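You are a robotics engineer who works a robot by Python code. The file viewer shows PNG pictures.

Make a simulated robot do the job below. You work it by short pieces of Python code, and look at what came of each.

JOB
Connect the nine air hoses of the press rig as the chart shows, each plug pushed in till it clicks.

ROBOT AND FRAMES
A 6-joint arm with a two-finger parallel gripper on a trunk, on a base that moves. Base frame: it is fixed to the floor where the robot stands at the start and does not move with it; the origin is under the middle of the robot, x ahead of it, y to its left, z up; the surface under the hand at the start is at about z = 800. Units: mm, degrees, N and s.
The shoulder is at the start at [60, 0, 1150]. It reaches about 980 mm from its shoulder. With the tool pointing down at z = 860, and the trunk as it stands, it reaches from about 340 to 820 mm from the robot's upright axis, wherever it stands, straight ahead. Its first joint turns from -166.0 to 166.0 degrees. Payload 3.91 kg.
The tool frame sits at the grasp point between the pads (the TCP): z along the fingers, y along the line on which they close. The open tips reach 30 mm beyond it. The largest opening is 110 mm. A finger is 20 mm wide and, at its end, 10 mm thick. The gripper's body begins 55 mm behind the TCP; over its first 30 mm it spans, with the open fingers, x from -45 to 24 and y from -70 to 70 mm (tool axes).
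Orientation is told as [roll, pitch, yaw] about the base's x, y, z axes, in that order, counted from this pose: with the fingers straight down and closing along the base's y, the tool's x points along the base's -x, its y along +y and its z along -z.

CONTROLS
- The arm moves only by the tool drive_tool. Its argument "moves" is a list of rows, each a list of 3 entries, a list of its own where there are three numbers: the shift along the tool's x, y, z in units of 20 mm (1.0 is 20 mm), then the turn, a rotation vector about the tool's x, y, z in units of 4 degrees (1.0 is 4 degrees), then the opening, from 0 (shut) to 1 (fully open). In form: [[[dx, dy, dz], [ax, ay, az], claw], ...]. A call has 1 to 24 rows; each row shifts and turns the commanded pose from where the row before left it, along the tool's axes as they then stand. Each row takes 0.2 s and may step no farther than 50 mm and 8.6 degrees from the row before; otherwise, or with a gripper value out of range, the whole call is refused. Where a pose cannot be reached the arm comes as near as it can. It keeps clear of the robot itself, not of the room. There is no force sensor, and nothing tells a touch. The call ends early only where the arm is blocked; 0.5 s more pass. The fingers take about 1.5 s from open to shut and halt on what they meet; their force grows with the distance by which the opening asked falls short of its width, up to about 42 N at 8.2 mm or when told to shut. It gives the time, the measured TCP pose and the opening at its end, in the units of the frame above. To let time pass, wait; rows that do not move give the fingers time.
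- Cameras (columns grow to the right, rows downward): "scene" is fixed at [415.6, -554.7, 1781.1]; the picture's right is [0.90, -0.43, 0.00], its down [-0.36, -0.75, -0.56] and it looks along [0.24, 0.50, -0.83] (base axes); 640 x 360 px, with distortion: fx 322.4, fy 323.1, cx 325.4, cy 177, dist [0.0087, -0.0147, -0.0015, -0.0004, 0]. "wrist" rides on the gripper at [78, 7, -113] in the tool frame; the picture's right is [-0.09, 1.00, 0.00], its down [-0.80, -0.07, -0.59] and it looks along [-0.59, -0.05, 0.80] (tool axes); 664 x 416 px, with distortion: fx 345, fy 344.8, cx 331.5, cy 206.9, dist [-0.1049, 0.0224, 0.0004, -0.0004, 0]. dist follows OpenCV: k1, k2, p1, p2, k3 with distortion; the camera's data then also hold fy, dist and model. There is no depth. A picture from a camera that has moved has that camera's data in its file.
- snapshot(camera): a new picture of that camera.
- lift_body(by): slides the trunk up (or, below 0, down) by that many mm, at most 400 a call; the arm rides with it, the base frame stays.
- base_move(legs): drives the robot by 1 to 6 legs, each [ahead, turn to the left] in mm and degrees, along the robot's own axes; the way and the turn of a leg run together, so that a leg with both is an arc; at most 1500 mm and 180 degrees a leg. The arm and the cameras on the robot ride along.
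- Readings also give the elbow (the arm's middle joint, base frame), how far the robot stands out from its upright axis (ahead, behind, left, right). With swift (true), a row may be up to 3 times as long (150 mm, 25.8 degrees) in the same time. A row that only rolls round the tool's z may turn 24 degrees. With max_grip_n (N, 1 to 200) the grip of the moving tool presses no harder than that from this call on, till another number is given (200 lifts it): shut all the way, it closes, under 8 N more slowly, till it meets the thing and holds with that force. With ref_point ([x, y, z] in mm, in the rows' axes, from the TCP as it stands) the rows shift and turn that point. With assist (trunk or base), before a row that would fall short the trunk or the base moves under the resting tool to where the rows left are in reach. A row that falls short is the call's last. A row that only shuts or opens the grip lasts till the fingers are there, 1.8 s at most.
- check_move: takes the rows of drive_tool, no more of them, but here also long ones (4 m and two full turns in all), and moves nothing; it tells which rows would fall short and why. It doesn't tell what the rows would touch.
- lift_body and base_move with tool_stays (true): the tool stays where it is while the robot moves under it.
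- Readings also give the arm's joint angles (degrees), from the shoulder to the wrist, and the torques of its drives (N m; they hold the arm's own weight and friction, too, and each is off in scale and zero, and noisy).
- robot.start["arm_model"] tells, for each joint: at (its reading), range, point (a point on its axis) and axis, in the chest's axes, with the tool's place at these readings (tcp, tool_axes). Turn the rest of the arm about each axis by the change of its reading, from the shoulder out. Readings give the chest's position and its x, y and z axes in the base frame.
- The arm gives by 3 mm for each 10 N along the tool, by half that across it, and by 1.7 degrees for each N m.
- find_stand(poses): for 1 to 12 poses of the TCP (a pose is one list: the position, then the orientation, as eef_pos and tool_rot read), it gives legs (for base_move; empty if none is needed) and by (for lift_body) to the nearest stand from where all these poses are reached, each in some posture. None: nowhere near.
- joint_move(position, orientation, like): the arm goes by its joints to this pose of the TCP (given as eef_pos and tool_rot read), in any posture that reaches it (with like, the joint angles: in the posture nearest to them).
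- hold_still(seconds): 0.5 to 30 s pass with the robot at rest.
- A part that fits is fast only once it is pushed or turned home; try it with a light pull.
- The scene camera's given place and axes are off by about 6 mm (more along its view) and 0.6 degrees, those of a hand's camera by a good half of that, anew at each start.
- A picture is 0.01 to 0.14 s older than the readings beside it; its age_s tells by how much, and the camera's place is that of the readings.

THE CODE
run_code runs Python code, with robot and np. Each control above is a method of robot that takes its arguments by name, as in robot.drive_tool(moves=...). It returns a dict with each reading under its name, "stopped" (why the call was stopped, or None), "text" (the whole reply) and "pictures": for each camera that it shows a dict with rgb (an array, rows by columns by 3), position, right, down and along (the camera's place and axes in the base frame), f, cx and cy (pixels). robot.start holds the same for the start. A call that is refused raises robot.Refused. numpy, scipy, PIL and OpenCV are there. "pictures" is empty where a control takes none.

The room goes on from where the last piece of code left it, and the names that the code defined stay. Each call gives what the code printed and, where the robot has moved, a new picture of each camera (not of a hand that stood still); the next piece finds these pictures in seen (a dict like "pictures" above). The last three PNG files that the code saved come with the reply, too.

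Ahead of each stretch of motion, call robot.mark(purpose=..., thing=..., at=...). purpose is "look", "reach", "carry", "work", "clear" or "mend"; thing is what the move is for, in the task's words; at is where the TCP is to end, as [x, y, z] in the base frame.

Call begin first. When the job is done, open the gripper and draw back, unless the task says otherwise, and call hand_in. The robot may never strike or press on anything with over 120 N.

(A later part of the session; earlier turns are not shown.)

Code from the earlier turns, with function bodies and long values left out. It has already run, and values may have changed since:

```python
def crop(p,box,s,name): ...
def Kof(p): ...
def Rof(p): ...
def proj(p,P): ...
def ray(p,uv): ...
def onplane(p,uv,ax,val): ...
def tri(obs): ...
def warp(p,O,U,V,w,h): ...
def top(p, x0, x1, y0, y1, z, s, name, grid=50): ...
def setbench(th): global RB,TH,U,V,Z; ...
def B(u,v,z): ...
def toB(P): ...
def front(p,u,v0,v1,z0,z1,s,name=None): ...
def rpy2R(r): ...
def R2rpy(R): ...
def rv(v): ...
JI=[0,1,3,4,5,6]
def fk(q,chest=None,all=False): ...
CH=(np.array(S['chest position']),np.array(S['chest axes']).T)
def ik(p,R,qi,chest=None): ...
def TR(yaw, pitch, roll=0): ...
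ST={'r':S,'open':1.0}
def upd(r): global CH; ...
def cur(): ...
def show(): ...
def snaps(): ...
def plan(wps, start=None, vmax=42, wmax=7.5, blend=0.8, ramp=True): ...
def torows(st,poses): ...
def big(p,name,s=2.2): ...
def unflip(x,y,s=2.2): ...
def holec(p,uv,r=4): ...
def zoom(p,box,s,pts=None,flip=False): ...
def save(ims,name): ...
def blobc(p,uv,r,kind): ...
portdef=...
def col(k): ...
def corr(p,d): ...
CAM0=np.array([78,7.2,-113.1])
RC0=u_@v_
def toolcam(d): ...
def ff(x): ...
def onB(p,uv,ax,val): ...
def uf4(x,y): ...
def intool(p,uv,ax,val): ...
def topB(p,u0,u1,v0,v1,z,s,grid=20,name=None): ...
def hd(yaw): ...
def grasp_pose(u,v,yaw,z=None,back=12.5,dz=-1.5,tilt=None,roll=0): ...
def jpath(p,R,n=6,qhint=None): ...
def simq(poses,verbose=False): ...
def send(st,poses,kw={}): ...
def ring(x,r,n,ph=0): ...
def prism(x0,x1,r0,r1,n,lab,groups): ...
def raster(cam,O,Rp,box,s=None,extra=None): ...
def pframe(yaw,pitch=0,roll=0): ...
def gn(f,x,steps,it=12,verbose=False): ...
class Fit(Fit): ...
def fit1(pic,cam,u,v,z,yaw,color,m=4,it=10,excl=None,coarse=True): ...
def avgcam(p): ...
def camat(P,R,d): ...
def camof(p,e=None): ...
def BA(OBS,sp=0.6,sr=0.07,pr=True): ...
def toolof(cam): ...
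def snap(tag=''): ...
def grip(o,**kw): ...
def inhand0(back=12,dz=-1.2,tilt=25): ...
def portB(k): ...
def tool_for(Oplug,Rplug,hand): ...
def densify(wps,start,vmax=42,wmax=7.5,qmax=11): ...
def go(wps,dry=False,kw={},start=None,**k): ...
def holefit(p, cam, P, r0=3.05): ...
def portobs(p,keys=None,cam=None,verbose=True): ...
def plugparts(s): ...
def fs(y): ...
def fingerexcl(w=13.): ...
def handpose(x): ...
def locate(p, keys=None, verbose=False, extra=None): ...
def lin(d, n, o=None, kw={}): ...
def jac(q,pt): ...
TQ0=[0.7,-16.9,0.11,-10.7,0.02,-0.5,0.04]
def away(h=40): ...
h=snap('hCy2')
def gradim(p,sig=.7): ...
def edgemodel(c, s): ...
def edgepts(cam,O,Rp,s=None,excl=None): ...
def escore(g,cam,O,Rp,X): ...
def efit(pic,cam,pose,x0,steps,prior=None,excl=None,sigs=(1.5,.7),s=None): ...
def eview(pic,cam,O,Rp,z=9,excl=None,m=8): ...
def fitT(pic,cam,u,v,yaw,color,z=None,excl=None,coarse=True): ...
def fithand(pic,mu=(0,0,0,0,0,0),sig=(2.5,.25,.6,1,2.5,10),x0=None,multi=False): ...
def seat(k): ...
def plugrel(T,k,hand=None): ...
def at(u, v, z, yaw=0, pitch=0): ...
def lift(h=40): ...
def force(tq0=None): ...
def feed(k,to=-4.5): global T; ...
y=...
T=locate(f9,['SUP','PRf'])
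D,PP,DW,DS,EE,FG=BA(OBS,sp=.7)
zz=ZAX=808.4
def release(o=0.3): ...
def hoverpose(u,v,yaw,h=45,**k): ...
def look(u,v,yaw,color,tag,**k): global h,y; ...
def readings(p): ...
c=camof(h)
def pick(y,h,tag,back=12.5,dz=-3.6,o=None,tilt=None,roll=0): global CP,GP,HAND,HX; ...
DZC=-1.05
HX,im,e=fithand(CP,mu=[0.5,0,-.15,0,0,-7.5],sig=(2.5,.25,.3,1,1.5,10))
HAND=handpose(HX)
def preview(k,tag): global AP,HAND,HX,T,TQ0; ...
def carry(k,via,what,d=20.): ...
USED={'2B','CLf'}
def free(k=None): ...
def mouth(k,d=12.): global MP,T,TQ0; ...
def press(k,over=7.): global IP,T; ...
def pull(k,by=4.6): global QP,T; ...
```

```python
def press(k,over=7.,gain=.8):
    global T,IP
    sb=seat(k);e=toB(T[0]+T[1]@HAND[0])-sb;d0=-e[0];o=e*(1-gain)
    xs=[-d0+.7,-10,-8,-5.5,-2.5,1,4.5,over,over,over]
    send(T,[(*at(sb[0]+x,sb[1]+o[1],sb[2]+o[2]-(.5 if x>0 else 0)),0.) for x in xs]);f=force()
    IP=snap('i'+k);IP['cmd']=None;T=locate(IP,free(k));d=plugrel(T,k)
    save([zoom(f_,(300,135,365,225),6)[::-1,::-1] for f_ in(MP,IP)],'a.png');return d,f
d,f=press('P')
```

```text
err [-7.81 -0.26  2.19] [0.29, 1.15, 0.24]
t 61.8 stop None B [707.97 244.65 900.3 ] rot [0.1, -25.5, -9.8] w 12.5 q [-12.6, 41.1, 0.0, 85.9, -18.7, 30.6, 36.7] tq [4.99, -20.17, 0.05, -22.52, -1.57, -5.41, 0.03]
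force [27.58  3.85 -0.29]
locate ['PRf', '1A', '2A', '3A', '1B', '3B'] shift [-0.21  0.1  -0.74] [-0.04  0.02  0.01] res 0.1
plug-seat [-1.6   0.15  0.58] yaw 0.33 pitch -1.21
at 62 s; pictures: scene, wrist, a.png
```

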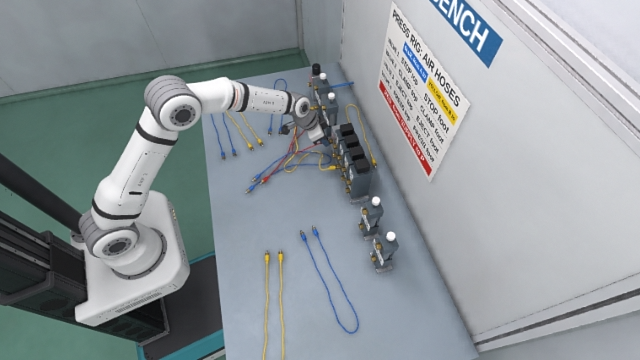

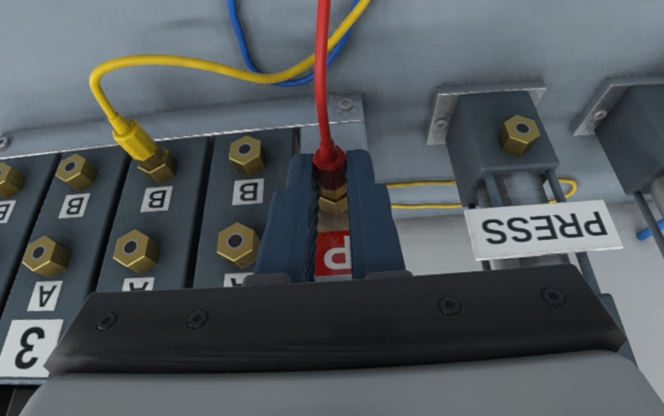

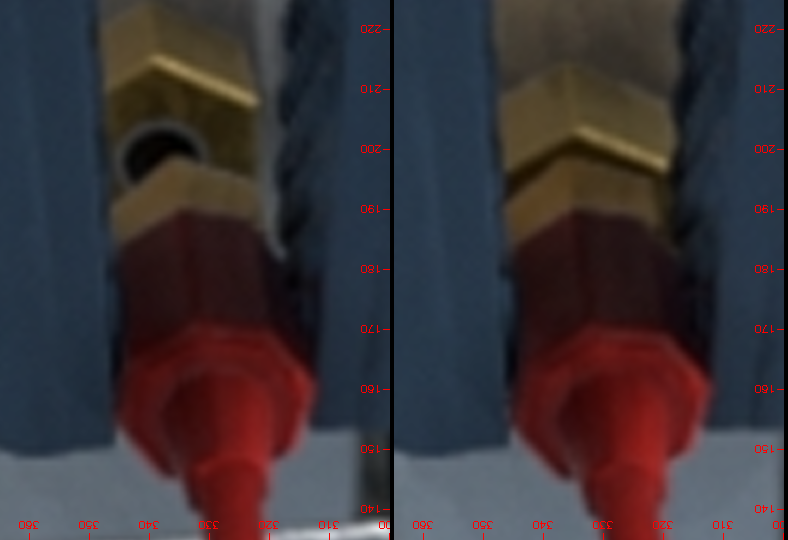

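```python
def check(k,d):
    d2,f=pull(k)
    if f[0]>-5 and abs(d2[0]-d[0])<.8:
        d2,f=pull(k,4.6+min(3,(f[0]+8)/3))
    ok=f[0]<-4.5 and abs(d2[0]-d[0])<.9
    print('HOLDS' if ok else 'NOT SURE',k)
    if ok: USED.add(k)
    return ok
check('P',d)
s=corr(snaps(),DS);im=topB(s,380,600,80,320,zz,4,20,'b.png')
```

```text
err [ 3.88 -1.25  1.89] [-0.04, -0.21, 0.1]
t 62.7 stop None B [706.93 243.66 900.  ] rot [0.0, -26.9, -9.9] w 12.5 q [-12.9, 40.2, 0.0, 87.9, -21.4, 28.4, 39.5] tq [-0.79, -19.55, -0.13, -10.44, 0.49, 0.07, -0.01]
force [-6.6   1.01  3.67]
locate ['PRf', '1A', '2A', '3A', '1B', '3B'] shift [0.02 1.24 0.11] [ 0.08 -0.04  0.03] res 0.09
plug-seat [-1.62  0.14  0.49] yaw 0.32 pitch 0.17
HOLDS P
at 63 s; pictures: scene, wrist, a.png, b.png
```

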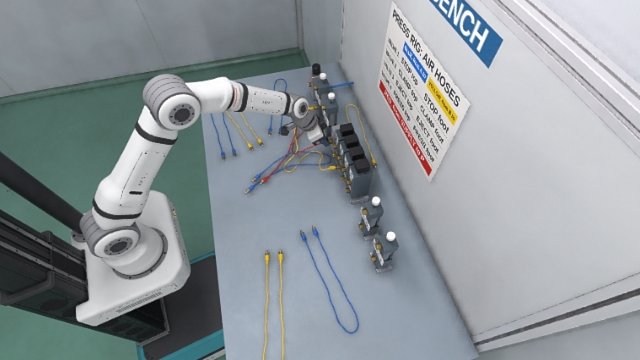

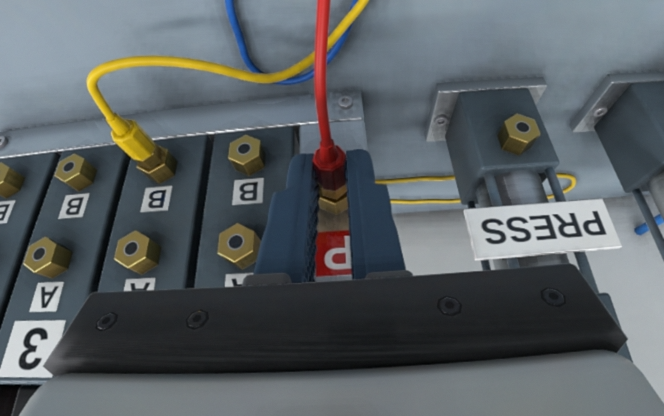

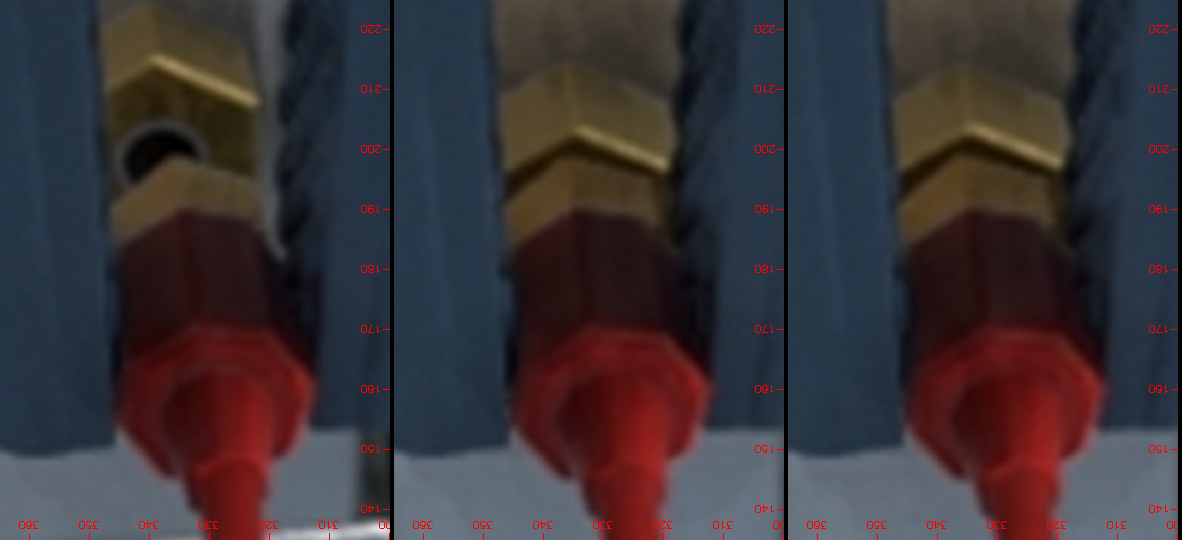

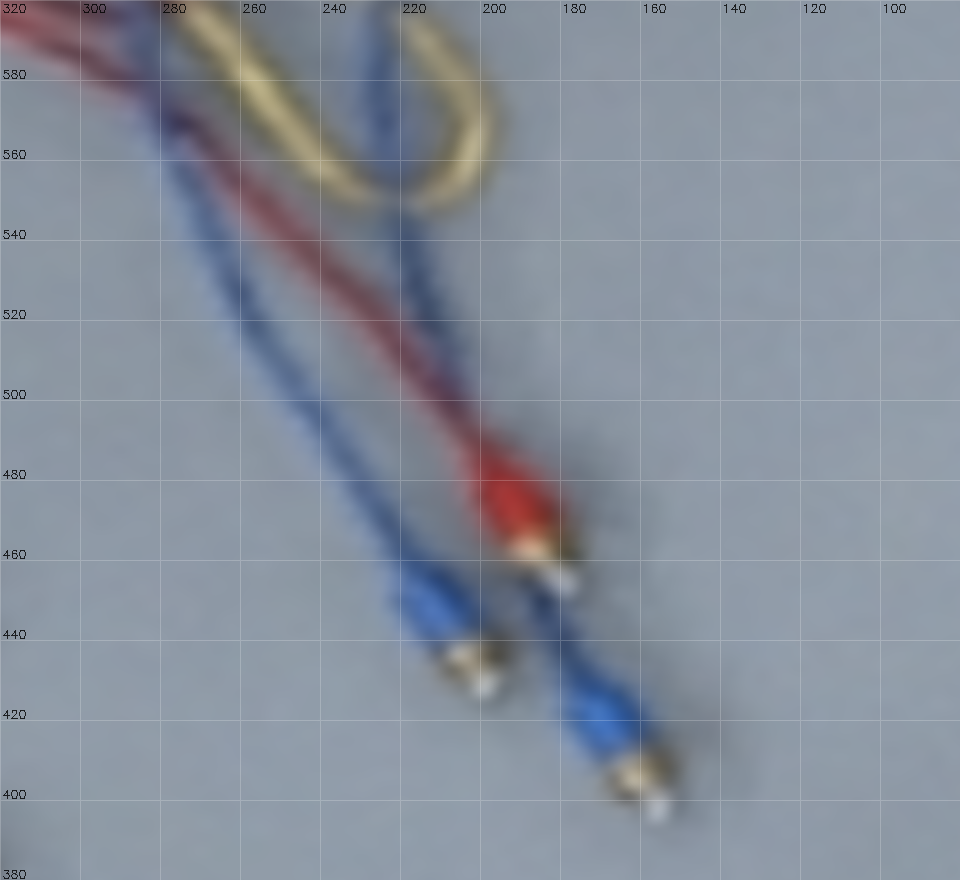

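```python
for nm,(u,v,yw,colr) in {'r1':(460,183,-147,'red'),'Cb2':(403,159,-148,'blue'),'Cb1':(434,202,-147,'blue')}.items():
    x,F,e=fit1(dict(s),s,u,v,zz,yw,colr,1);print(nm,x,e)
    for yaw in(-130,-135,-140,-145,-150,-155):
        G,R=grasp_pose(u,v,yaw);print(yaw,[(lambda t:(t[0][4:],round(t[1],1)))(ik(G,R,[-18,37,0,106,0,58,j])) for j in(165,-165)])
```

```text
r1 [ 460.46  182.8  -146.79] 5.395390040175917
-130 [(array([-10.17,  61.27, 165.34]), np.float64(0.0)), (array([ -20.55,   54.87, -172.  ]), np.float64(83.8))]
-135 [(array([ -8.26,  62.01, 168.04]), np.float64(0.0)), (array([ -16.84,   57.13, -172.  ]), np.float64(75.5))]
-140 [(array([ -6.36,  62.6 , 170.76]), np.float64(0.0)), (array([ -13.36,   59.08, -172.  ]), np.float64(66.5))]
-145 [(array([ -3.92,  63.08, 172.  ]), np.float64(6.0)), (array([ -10.07,   60.67, -172.  ]), np.float64(56.7))]
-150 [(array([ -1.04,  63.28, 172.  ]), np.float64(17.0)), (array([  -6.95,   61.89, -172.  ]), np.float64(46.3))]
-155 [(array([  1.85,  63.1 , 172.  ]), np.float64(28.0)), (array([  -3.95,   62.73, -172.  ]), np.float64(35.6))]
Cb2 [ 404.45  158.62 -148.34] 4.85616360553535
-130 [(array([-10.52,  55.1 , 167.17]), np.float64(0.0)), (array([ -20.56,   49.72, -172.  ]), np.float64(71.5))]
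-135 [(array([ -8.53,  55.73, 169.53]), np.float64(0.0)), (array([ -16.94,   51.6 , -172.  ]), np.float64(64.9))]
-140 [(array([ -6.55,  56.24, 171.92]), np.float64(0.0)), (array([ -13.53,   53.22, -172.  ]), np.float64(57.6))]
-145 [(array([ -3.67,  56.67, 172.  ]), np.float64(8.6)), (array([ -10.28,   54.56, -172.  ]), np.float64(49.7))]
-150 [(array([ -0.77,  56.8 , 172.  ]), np.float64(17.6)), (array([  -7.17,   55.59, -172.  ]), np.float64(41.3))]
-155 [(array([  2.13,  56.61, 172.  ]), np.float64(26.6)), (array([  -4.17,   56.3 , -172.  ]), np.float64(32.5))]
Cb1 [ 432.22  201.12 -148.94] 5.216964792514363
-130 [(array([ -8.8 ,  60.22, 167.76]), np.float64(0.0)), (array([ -17.78,   55.21, -172.  ]), np.float64(74.8))]
-135 [(array([ -6.88,  60.83, 170.4 ]), np.float64(0.0)), (array([ -14.26,   57.14, -172.  ]), np.float64(66.4))]
-140 [(array([ -4.57,  61.33, 172.  ]), np.float64(4.1)), (array([ -10.94,   58.75, -172.  ]), np.float64(57.2))]
-145 [(array([ -1.68,  61.59, 172.  ]), np.float64(14.6)), (array([  -7.78,   60.01, -172.  ]), np.float64(47.5))]
-150 [(array([  1.21,  61.5 , 172.  ]), np.float64(25.1)), (array([  -4.75,   60.91, -172.  ]), np.float64(37.4))]
-155 [(array([  4.14,  61.04, 172.  ]), np.float64(35.5)), (array([  -1.8 ,   61.44, -172.  ]), np.float64(27.0))]
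at 63 s; pictures: none, as the robot has not moved
```

```python
for nm,(u,v,yw) in {'r1':(460,183,-147),'Cb2':(404,159,-148),'Cb1':(432,201,-149)}.items():
    for ro in(-8,-5,-3,3):
        G,R=grasp_pose(u,v,yw,roll=ro);q,e=ik(G,R,[-18,37,0,106,0,58,165]);H=G-45*R[:,2];q2,e2=ik(H,R,q);print(nm,ro,q[4:],round(e,1),q2[4:],round(e2,1))
G,R=grasp_pose(876,143,-95,roll=5);print(toB(R[:,2]))
for ro in(0,5,10):
  for dz in(0,80,150):
    for fw in (0,50,100,150):
        ch=(CH[0]+[fw,0,dz],CH[1]);G,R=grasp_pose(876,143,-95,roll=ro);q,e=ik(G,R,[-10,70,0,30,-20,60,120],ch);print(ro,dz,fw,q[JI],round(e,1))
print(robot.find_stand(poses=[list(G)+list(R2rpy(R))])['text'])
```

```text
r1 -8 [  2.81  64.7  165.62] 0.0 [  2.59  71.27 165.81] 0.0
r1 -5 [  0.41  64.   168.94] 0.0 [  0.37  70.56 168.97] 0.0
r1 -3 [ -1.22  63.62 171.19] 0.0 [ -1.13  70.17 171.1 ] 0.0
r1 3 [ -4.01  62.93 172.  ] 24.0 [ -3.95  69.44 172.  ] 23.5
Cb2 -8 [  3.32  58.24 165.65] 0.0 [  2.99  65.09 165.91] 0.0
Cb2 -5 [  0.83  57.6  169.38] 0.0 [  0.75  64.46 169.44] 0.0
Cb2 -3 [ -0.86  57.25 171.9 ] 0.0 [ -0.77  64.12 171.84] 0.0
Cb2 3 [ -3.04  56.6  172.  ] 28.1 [ -2.99  63.45 172.  ] 27.9
Cb1 -8 [  5.09  62.45 168.53] 0.0 [  4.66  69.06 168.89] 0.0
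Cb1 -5 [  2.64  61.97 172.  ] 0.0 [  2.47  68.58 172.  ] 0.8
Cb1 -3 [  1.84  61.66 172.  ] 9.2 [  1.65  68.29 172.  ] 10.0
Cb1 3 [ -0.56  61.07 172.  ] 36.8 [ -0.78  67.73 172.  ] 37.6
[ 0.04 -0.43 -0.9 ]
0 0 0 [ -6.39  83.28  11.23 -23.58  86.97 111.36] 71.6
0 0 50 [ -6.75  83.28  11.23 -23.35  91.54 111.69] 30.6
0 0 100 [ -7.14  73.3   32.08 -23.15  84.96 116.32] 0.0
0 0 150 [ -7.64  61.01  57.58 -24.08  73.04 122.13] 0.0
0 80 0 [ -6.32  88.75  11.23 -23.52  81.73 113.49] 73.3
0 80 50 [ -6.72  89.    11.23 -23.27  86.06 113.92] 32.4
0 80 100 [ -7.14  80.35  29.92 -23.4   80.47 118.27] 0.0
0 80 150 [ -7.64  67.93  56.56 -24.96  67.67 124.73] 0.0
0 150 0 [ -6.26  93.5   11.23 -23.65  76.67 115.33] 79.9
0 150 50 [ -6.68  93.95  11.23 -23.4   80.75 115.86] 39.4
0 150 100 [ -7.13  91.39  17.73 -23.33  81.52 117.81] 0.0
0 150 150 [ -7.63  75.3   52.7  -25.62  64.5  126.37] 0.0
5 0 0 [ -6.79  83.43  11.23 -25.23  84.33 113.84] 57.4
5 0 50 [ -7.2   83.39  11.23 -25.    88.95 114.18] 16.4
5 0 100 [ -7.67  68.05  43.09 -25.7   75.96 121.69] 0.0
5 0 150 [ -8.22  58.19  63.57 -27.2   66.67 127.14] 0.0
5 80 0 [ -6.73  88.98  11.23 -25.33  79.09 116.16] 59.4
5 80 50 [ -7.18  89.2   11.23 -25.09  83.46 116.63] 18.5
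5 80 100 [ -7.67  74.9   41.63 -26.4   71.11 124.16] 0.0
5 80 150 [ -8.22  65.23  62.61 -28.59  61.29 130.3 ] 0.0
5 150 0 [ -6.67  93.8   11.23 -25.62  74.02 118.2 ] 66.3
5 150 50 [ -7.16  94.23  11.23 -25.39  78.13 118.77] 25.7
5 150 100 [ -7.67  82.97  35.84 -26.77  69.07 125.24] 0.0
5 150 150 [ -8.22  72.56  59.1  -29.68  57.96 132.46] 0.0
10 0 0 [ -7.22  83.65  11.23 -27.08  81.72 116.5 ] 43.5
10 0 50 [ -7.69  83.58  11.23 -26.86  86.4  116.86] 2.5
10 0 100 [ -8.22  64.35  51.16 -28.96  68.57 127.2 ] 0.0
10 0 150 [ -8.82  55.81  68.93 -31.05  60.83 132.8 ] 0.0
10 80 0 [ -7.17  89.29  11.23 -27.37  76.47 119.05] 45.7
10 80 50 [ -7.69  89.48  11.23 -27.15  80.9  119.55] 4.8
10 80 100 [ -8.22  71.27  49.85 -30.18  63.69 130.23] 0.0
10 80 150 [ -8.82  63.02  67.94 -33.11  55.55 136.69] 0.0
10 150 0 [ -7.11  94.18  11.23 -27.85  71.38 121.31] 53.0
10 150 50 [ -7.67  94.59  11.23 -27.64  75.54 121.94] 12.4
10 150 100 [ -8.22  78.89  45.22 -30.98  61.11 131.94] 0.0
10 150 150 [ -8.82  70.4   64.6  -34.75  52.21 139.48] 0.0
legs: [[225.0, 0.0]]
by: 100.0
at 63 s; pictures: scene, wrist
```

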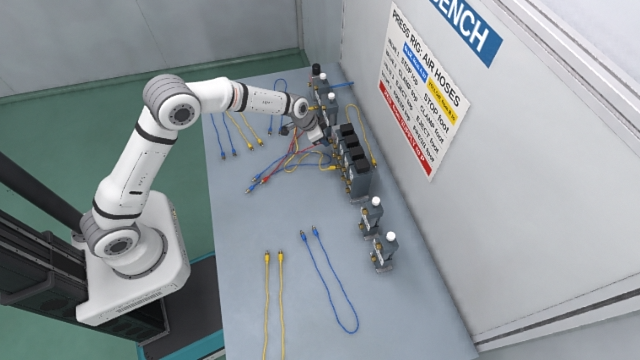

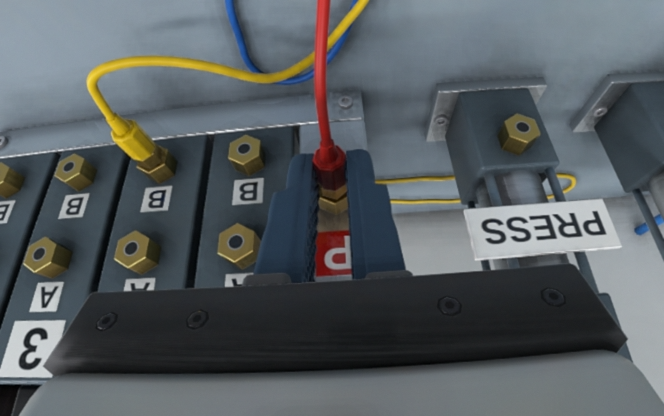

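```python
DZC=-.6
robot.mark(purpose='clear',thing='red plug in port P',at=away()[0].tolist())
release(.22)
H,R=hoverpose(460.5,183,-146,roll=-3.5)
robot.mark(purpose='reach',thing='second plug of the red hose',at=H.tolist())
go([away(),(B(610,245,945),TR(-50,20),None),(H-15*R[:,2]+[0,0,12],TR(-130,25,-2),None),(H,R,None)])
look(460.5,183,-147,'red','r1');readings(h)
```

```text
err [0.65 0.75 3.72] [-0.02, -0.11, 0.1]
t 63.4 stop None B [707.75 245.94 902.8 ] rot [0.0, -26.8, -9.9] w 24.4 q [-12.9, 40.3, 0.0, 87.3, -20.9, 29.0, 39.0] tq [0.96, -17.66, -0.07, -10.63, 0.08, -0.64, 0.02]
n 24 maxerr 0.0 min [-20.38  33.66  87.3  -26.9   28.99  39.  ] max [-12.9   40.3   96.56  -1.09  72.15 169.96] step 9.2
err [ 0.79 -1.1  -0.28] [0.1, -0.12, 0.15]
t 68.7 stop None B [498.91 202.51 870.8 ] rot [-3.9, -24.8, -154.2] w 24.4 q [-14.1, 38.4, 0.0, 96.4, -1.0, 70.2, 169.8] tq [0.7, -16.65, -0.03, -8.7, 0.26, 0.59, 0.06]
plug [ 457.37  181.79 -147.47  -40.  ] 1.79
cam [500.39 204.91 870.02] eef [498.91 202.51 870.8 ] cmd [498.13 203.61 871.08] fk [499.7  204.21 870.23]
at 69 s; pictures: scene, wrist, b.png, a.png
```

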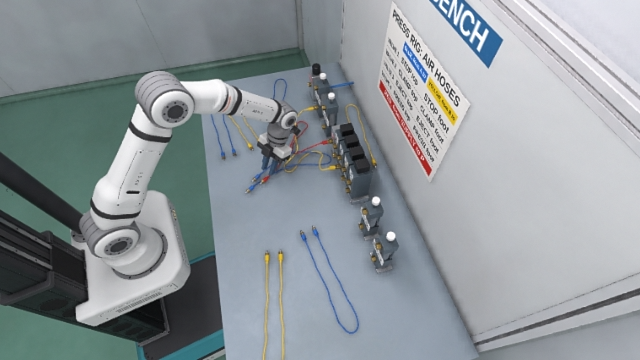

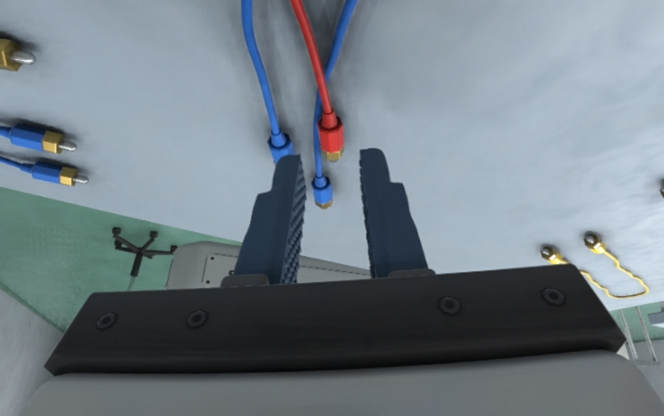

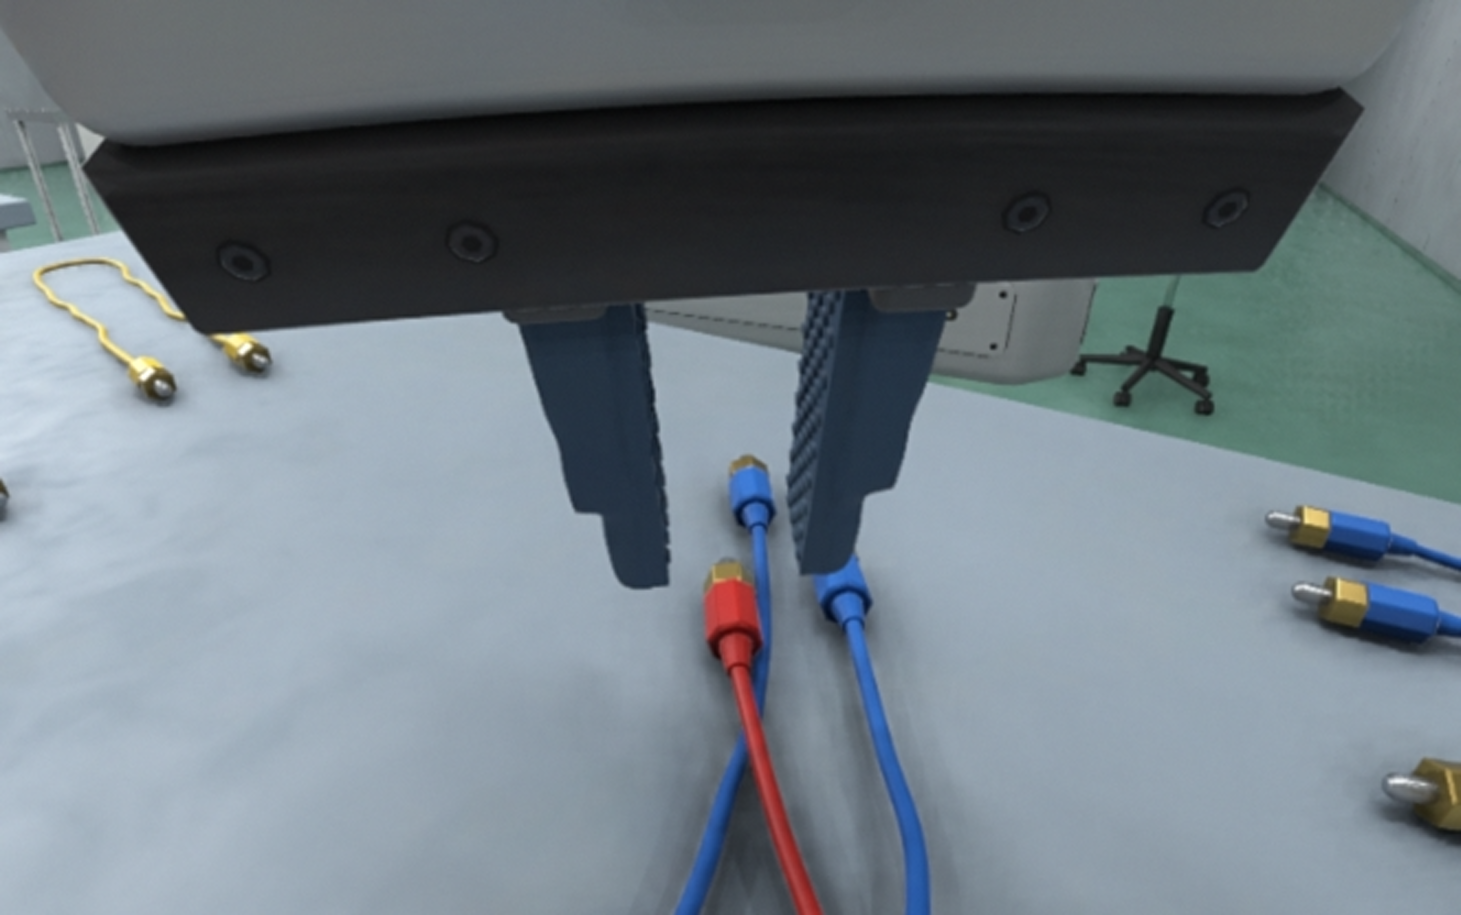

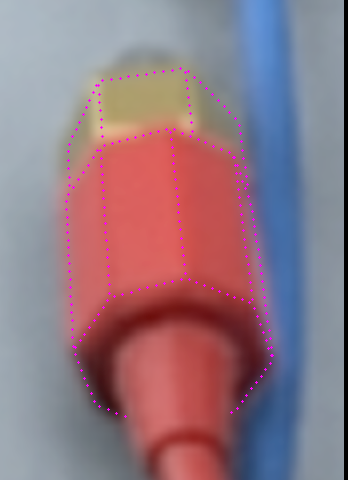

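```python
y,im,e=fitT(h,camof(h),404,159,-148,'blue');print(y,e)
H,R=hoverpose(y[0],y[1],-146,h=35,roll=-3.5)
robot.mark(purpose='reach',thing='first plug of the centre blue hose',at=H.tolist())
go([(H,R,.25,30)],start=avgcam(h))
look(y[0],y[1],y[2],'blue','Cb2');readings(h)
```

```text
[ 402.28  158.36 -148.04    4.93] 1.597546640151562
n 5 maxerr 0.0 min [-14.28  32.06  96.4   -1.09  62.5  169.8 ] max [-14.1   38.4  110.63  -1.    70.2  170.22] step 5.3
err [ 2.95 -1.25 -0.83] [-0.28, 0.03, 0.18]
t 70.1 stop None B [439.04 175.81 861.2 ] rot [-3.6, -25.1, -154.3] w 27.5 q [-14.1, 32.2, 0.0, 110.3, -1.5, 62.7, 170.3] tq [1.35, -13.94, -0.03, -8.02, 0.11, 0.43, -0.01]
plug [ 404.07  159.56 -146.99    3.55] 1.54
cam [438.21 176.21 862.  ] eef [439.04 175.81 861.2 ] cmd [436.1  177.06 862.03] fk [438.46 175.43 862.38]
at 70 s; pictures: scene, wrist, b.png, a.png
```

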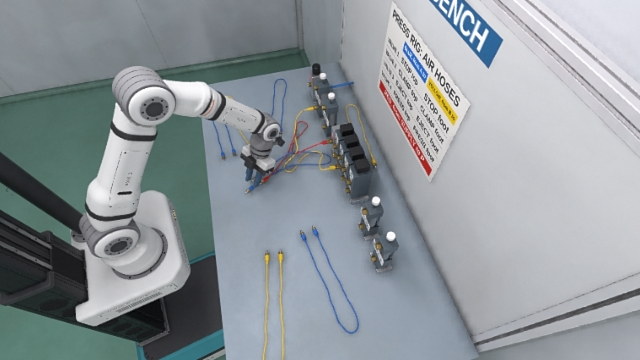

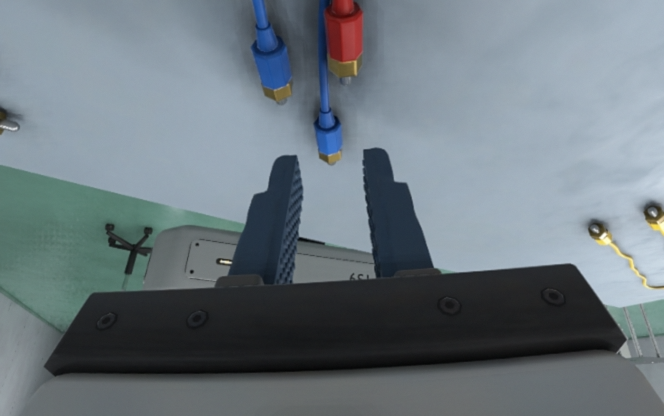

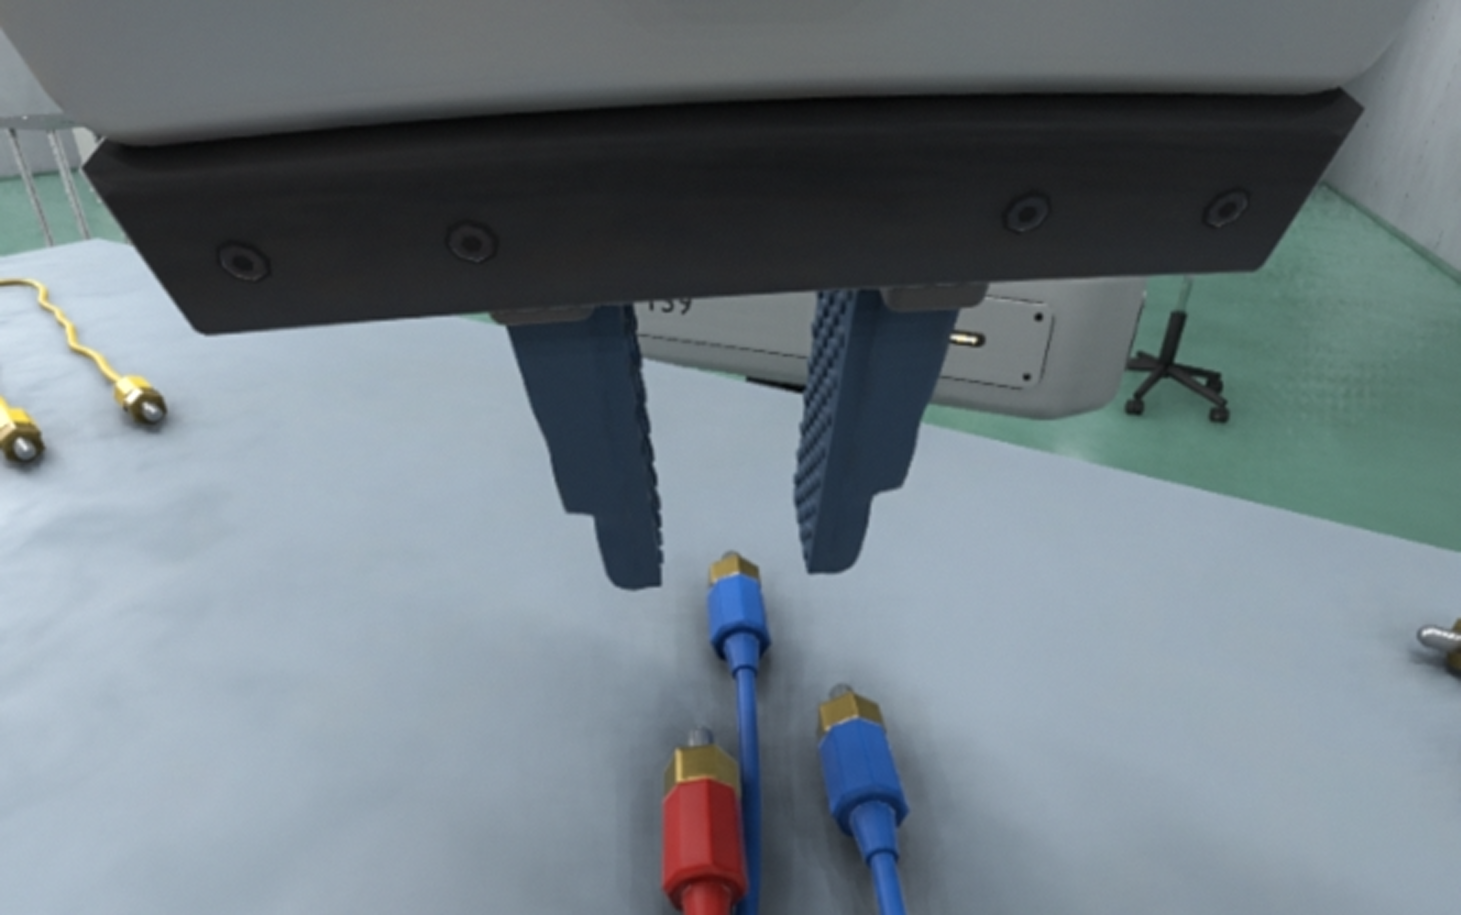

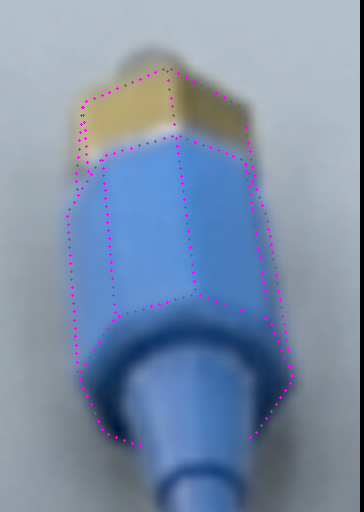

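```python
def pick(y,h,tag,back=12.,dz=-2.6,o=None,tilt=None,roll=0,yaw=None):
    global HAND,HX,GP,CP
    tq=ST['r']['joint torques'];yaw=y[2] if yaw is None else yaw
    st=avgcam(h);c0=B(y[0],y[1],0)-15*hd(y[2])+15*hd(yaw);c0=toB(c0)
    G,R=grasp_pose(c0[0],c0[1],yaw,back=back,dz=dz+abs(roll)*.17,tilt=tilt,roll=roll);GP=(G,R)
    st,poses=plan([(G-16*R[:,2],R,o,20),(G,R,None,8)],start=st,blend=.5)
    if o is not None: poses=[(p,R_,o) for p,R_,_ in poses]
    e,ms=simq(poses);assert e<1
    send(st,poses+[poses[-1],(G,R,0.)])
    CP=snap('c'+tag);readings(CP);print('dtq',np.array(ST['r']['joint torques'])-tq)
    HX,im,e=fithand(CP,mu=[back-12+.8,0,-1.2-DZC-abs(roll)*.17,0,0,y[3]-roll],sig=(2.5,.25,.3,1.5,1.5,10));HAND=handpose(HX);print('hand',HX,round(e,2))
    w=ST['r']['gripper_width'];assert 11.3<w<13.6 and e>1.2,'check the grasp'
    return im
robot.mark(purpose='reach',thing='first plug of the centre blue hose',at=grasp_pose(*y[:3])[0].tolist())
im=pick(y,h,'Cb2',roll=-3.3,yaw=-146.5);save([im],'b.png')
x=carry('2A',[(440,95,865,-100),(545,80,895,-40),(630,135,905,-5)],'blue hose plug to valve 2 port A')
```

```text
n 5 maxerr 0.0 min [-14.21  32.2  110.3   -1.5   57.31 170.3 ] max [-14.1   34.32 113.54  -1.14  62.7  170.79] step 2.0
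err [-1.24  1.77  2.26] [-0.05, 0.02, -0.02]
t 72.0 stop None B [423.01 172.88 832.6 ] rot [-3.6, -25.0, -155.0] w 12.6 q [-14.4, 34.1, 0.0, 113.5, -1.2, 57.6, 170.9] tq [1.02, -14.2, -0.11, -7.36, 0.19, 0.59, 0.01]
cam [423.84 173.62 831.43] eef [423.01 172.88 832.6 ] cmd [424.25 171.11 830.34] fk [423.76 172.4  832.46]
dtq [-0.33 -0.26 -0.08  0.66  0.08  0.16  0.02]
hand [ 1.96  0.11 -1.01  0.79  0.66  4.34] 1.34
n 27 maxerr 0.0 min [-15.68  18.58  95.98 -40.46  23.84  23.74] max [ -4.03  34.1  122.27  -1.15  61.85 170.9 ] step 11.1
err [-1.84 -0.15  1.81] [0.06, -0.18, 0.04]
t 78.5 stop None B [686.08 147.07 927.3 ] rot [0.1, -24.5, -10.0] w 12.6 q [-4.2, 32.6, 0.0, 96.4, -12.5, 27.7, 24.0] tq [1.18, -16.31, 0.22, -10.56, 0.04, -0.5, 0.08]
P [506.23 149.49] [ 0.1  -4.56] [ 2.91 26.24 -1.  ] False
PRf [642.41 110.73] [-1.68  0.46] [  2.93   1.21 163.  ] True
1A [433.02 198.03] [-1.43  0.45] [  3.06   0.82 179.  ] True
2A [335.68 205.15] [-1.08  0.39] [  3.     0.52 145.  ] True
3A [241.06 212.28] [-0.52  0.47] [  2.97   0.46 187.  ] True
4A [153.03 218.77] [-0.04  0.36] [  2.96   0.72 196.  ] True
1B [417.06 124.4 ] [-1.26  0.61] [  2.93   0.85 177.  ] True
2B [338.25 133.77] [5.37 3.25] [ 3.29  9.44 48.  ] False
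3B [248.78 138.63] [-0.58  0.57] [  2.89   1.14 187.  ] True
4B [170.47 146.51] [-0.17  0.48] [  2.88   0.77 186.  ] True
locate ['PRf', '1A', '2A', '3A', '4A', '1B', '3B', '4B'] shift [-0.79  0.62  0.21] [-0.01 -0.03 -0.03] res 0.1
cam [685.99 147.6  927.02] eef [686.08 147.07 927.3 ] cmd [687.93 147.22 925.49] fk [685.99 148.53 926.56]
hand now [ 1.66  0.1  -0.97  0.51  1.    6.79] was [ 1.96  0.11 -1.01  0.79  0.66  4.34] 1.19
plug-seat [-21.99   0.72   1.38] yaw 0.82 pitch 0.14
at 78 s; pictures: scene, wrist, b.png, a.png, c.png
```

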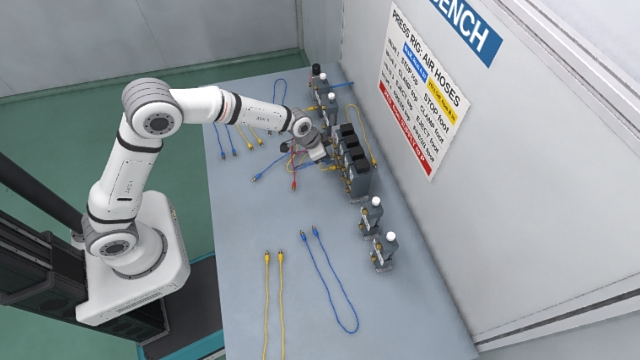

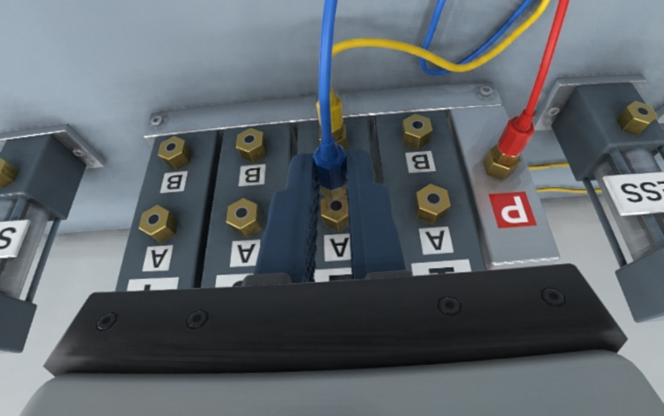

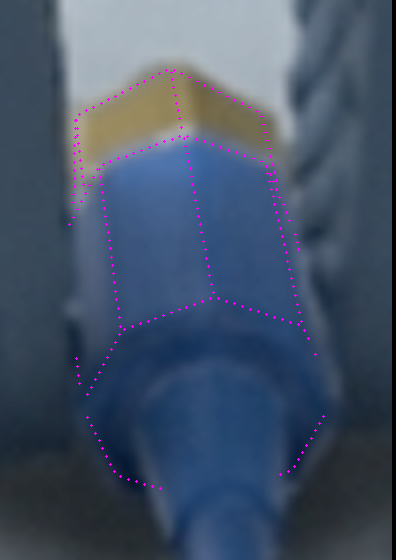

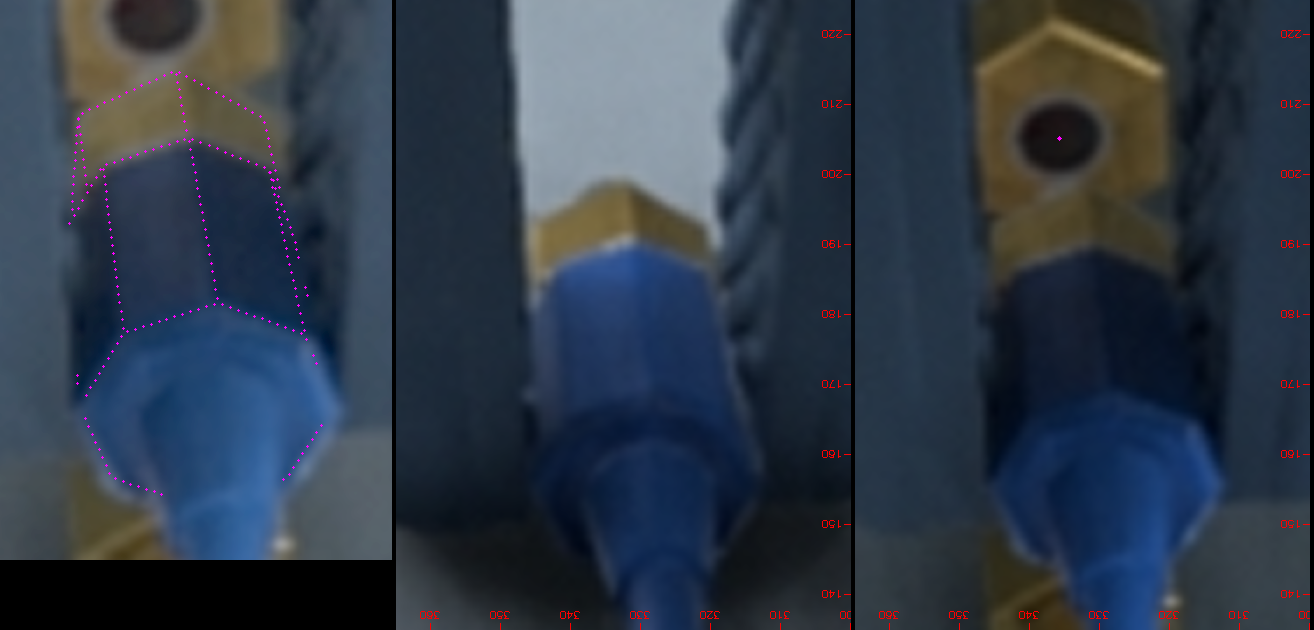

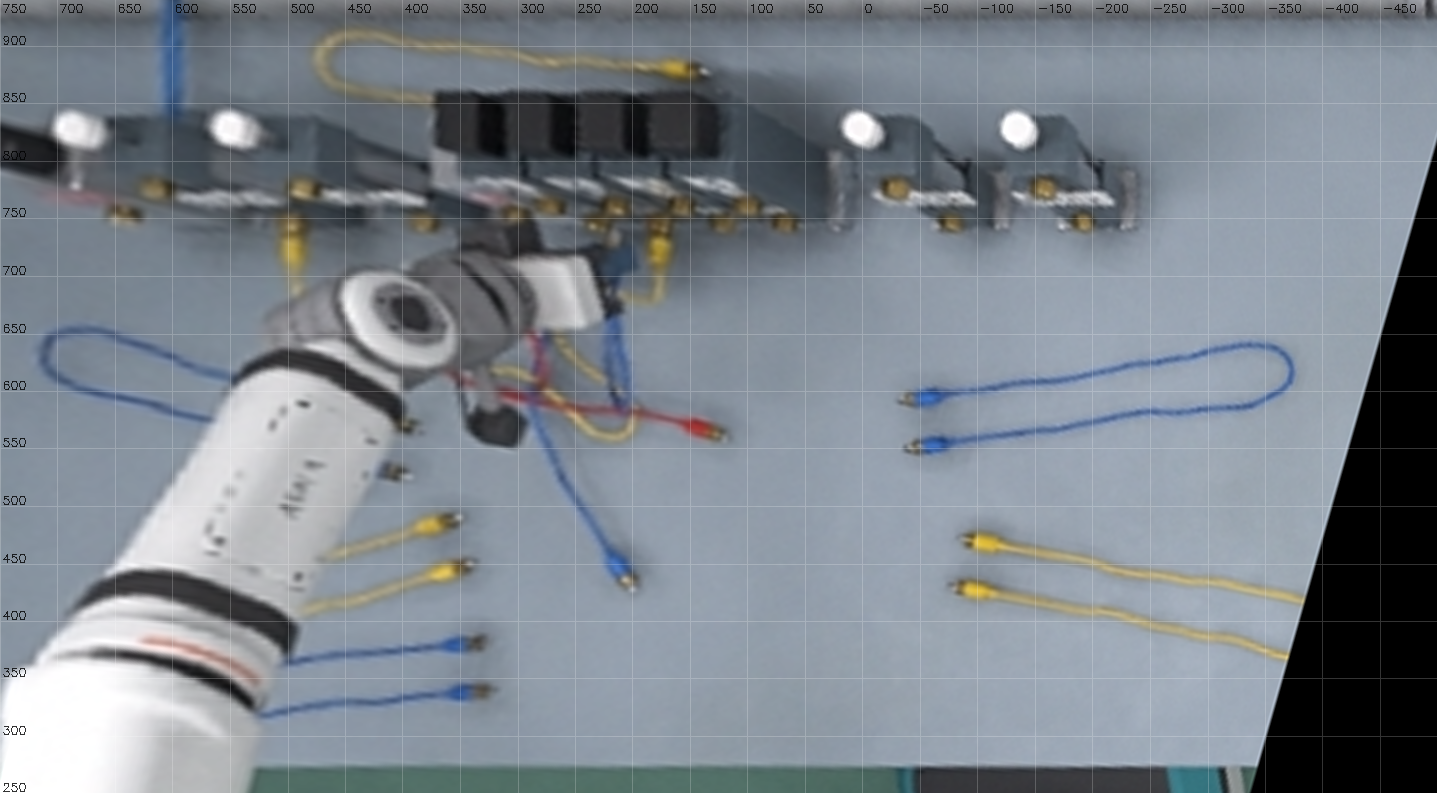

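```python
def sethand(x):
    global HX,HAND
    HX=np.array(x,float);HX[1]=0;HX[3]=0;HAND=handpose(HX)
def insert(k,over=5.5):
    d=mouth(k)
    if max(abs(d[1]),abs(d[2]))>1.5: d=mouth(k,11.5)
    d,f=press(k,over)
    if d[0]<-3.5 or f[0]<9: print('NOT SEATED?');return False
    return check(k,d)
def pull(k,by=5.4):
    global T,QP
    p,R=ST['cmd'];q=p+U*((T[0]-p)@U-by)+[0,0,-.6]
    robot.mark(purpose='work',thing='light pull on the plug in port '+k,at=q.tolist())
    send(ST['cmd'],[((p+q)/2,R,0.),(q,R,0.),(q,R,0.),(q,R,0.)]);f=force()
    QP=snap('q'+k);QP['cmd']=None;T=locate(QP,free(k));d=plugrel(T,k)
    save([zoom(f_,(300,135,365,225),6)[::-1,::-1] for f_ in(MP,IP,QP)],'a.png');return d,f
def check(k,d):
    d2,f=pull(k)
    if f[0]>-5.5 and abs(d2[0]-d[0])<.8:
        d2,f=pull(k,5.4+min(3,(f[0]+9)/3))
    ok=f[0]<-5 and abs(d2[0]-d[0])<.9
    print('HOLDS' if ok else 'NOT SURE',k)
    if ok: USED.add(k)
    return ok
sethand((HX+x)/2);insert('2A')
s=corr(snaps(),DS);topB(s,400,760,40,480,zz,2.6,20,'c.png');
```

```text
err [ 0.9  -2.59 -1.24] [0.21, 0.13, -0.02]
t 79.5 stop None B [697.06 144.74 924.3 ] rot [0.2, -24.0, -10.1] w 12.6 q [-3.7, 34.1, 0.0, 94.0, -11.1, 29.0, 22.4] tq [1.03, -16.91, -0.09, -10.71, 0.04, -0.69, 0.07]
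locate ['1A', '3A', '4A', '1B', '3B', '4B'] shift [ 0.12  0.36 -0.12] [ 0.03  0.01 -0.01] res 0.1
plug-seat [-11.67  -0.68  -1.16] yaw -0.02 pitch -0.15
err [-5.3  -0.87  0.79] [0.13, 0.75, -0.0]
t 81.5 stop None B [708.35 146.33 925.6 ] rot [0.0, -23.4, -10.0] w 12.6 q [-3.5, 35.8, 0.0, 90.6, -10.2, 31.3, 21.2] tq [2.6, -17.45, 0.07, -17.41, -0.51, -3.71, 0.08]
force [15.96  0.81 -0.86]
locate ['1A', '3A', '4A', '1B', '3B', '4B'] shift [0.11 1.52 0.44] [-0.   -0.02  0.02] res 0.07
plug-seat [-0.71  0.36  0.03] yaw -0.02 pitch -0.83
err [ 5.32 -0.68 -0.51] [0.14, -0.77, 0.12]
t 82.4 stop None B [707.71 146.52 923.7 ] rot [0.3, -24.9, -10.0] w 12.6 q [-3.6, 34.9, 0.0, 92.5, -11.3, 28.7, 22.3] tq [1.04, -15.24, 0.06, -6.25, 0.45, 1.85, 0.04]
force [-11.39  -2.13  -0.46]
locate ['1A', '3A', '4A', '1B', '3B', '4B'] shift [-0.96  0.57  0.83] [-0.03 -0.   -0.  ] res 0.05
plug-seat [-0.82  0.3  -0.07] yaw 0.10 pitch 0.70
HOLDS 2A
at 82 s; pictures: scene, wrist, a.png, c.png
```

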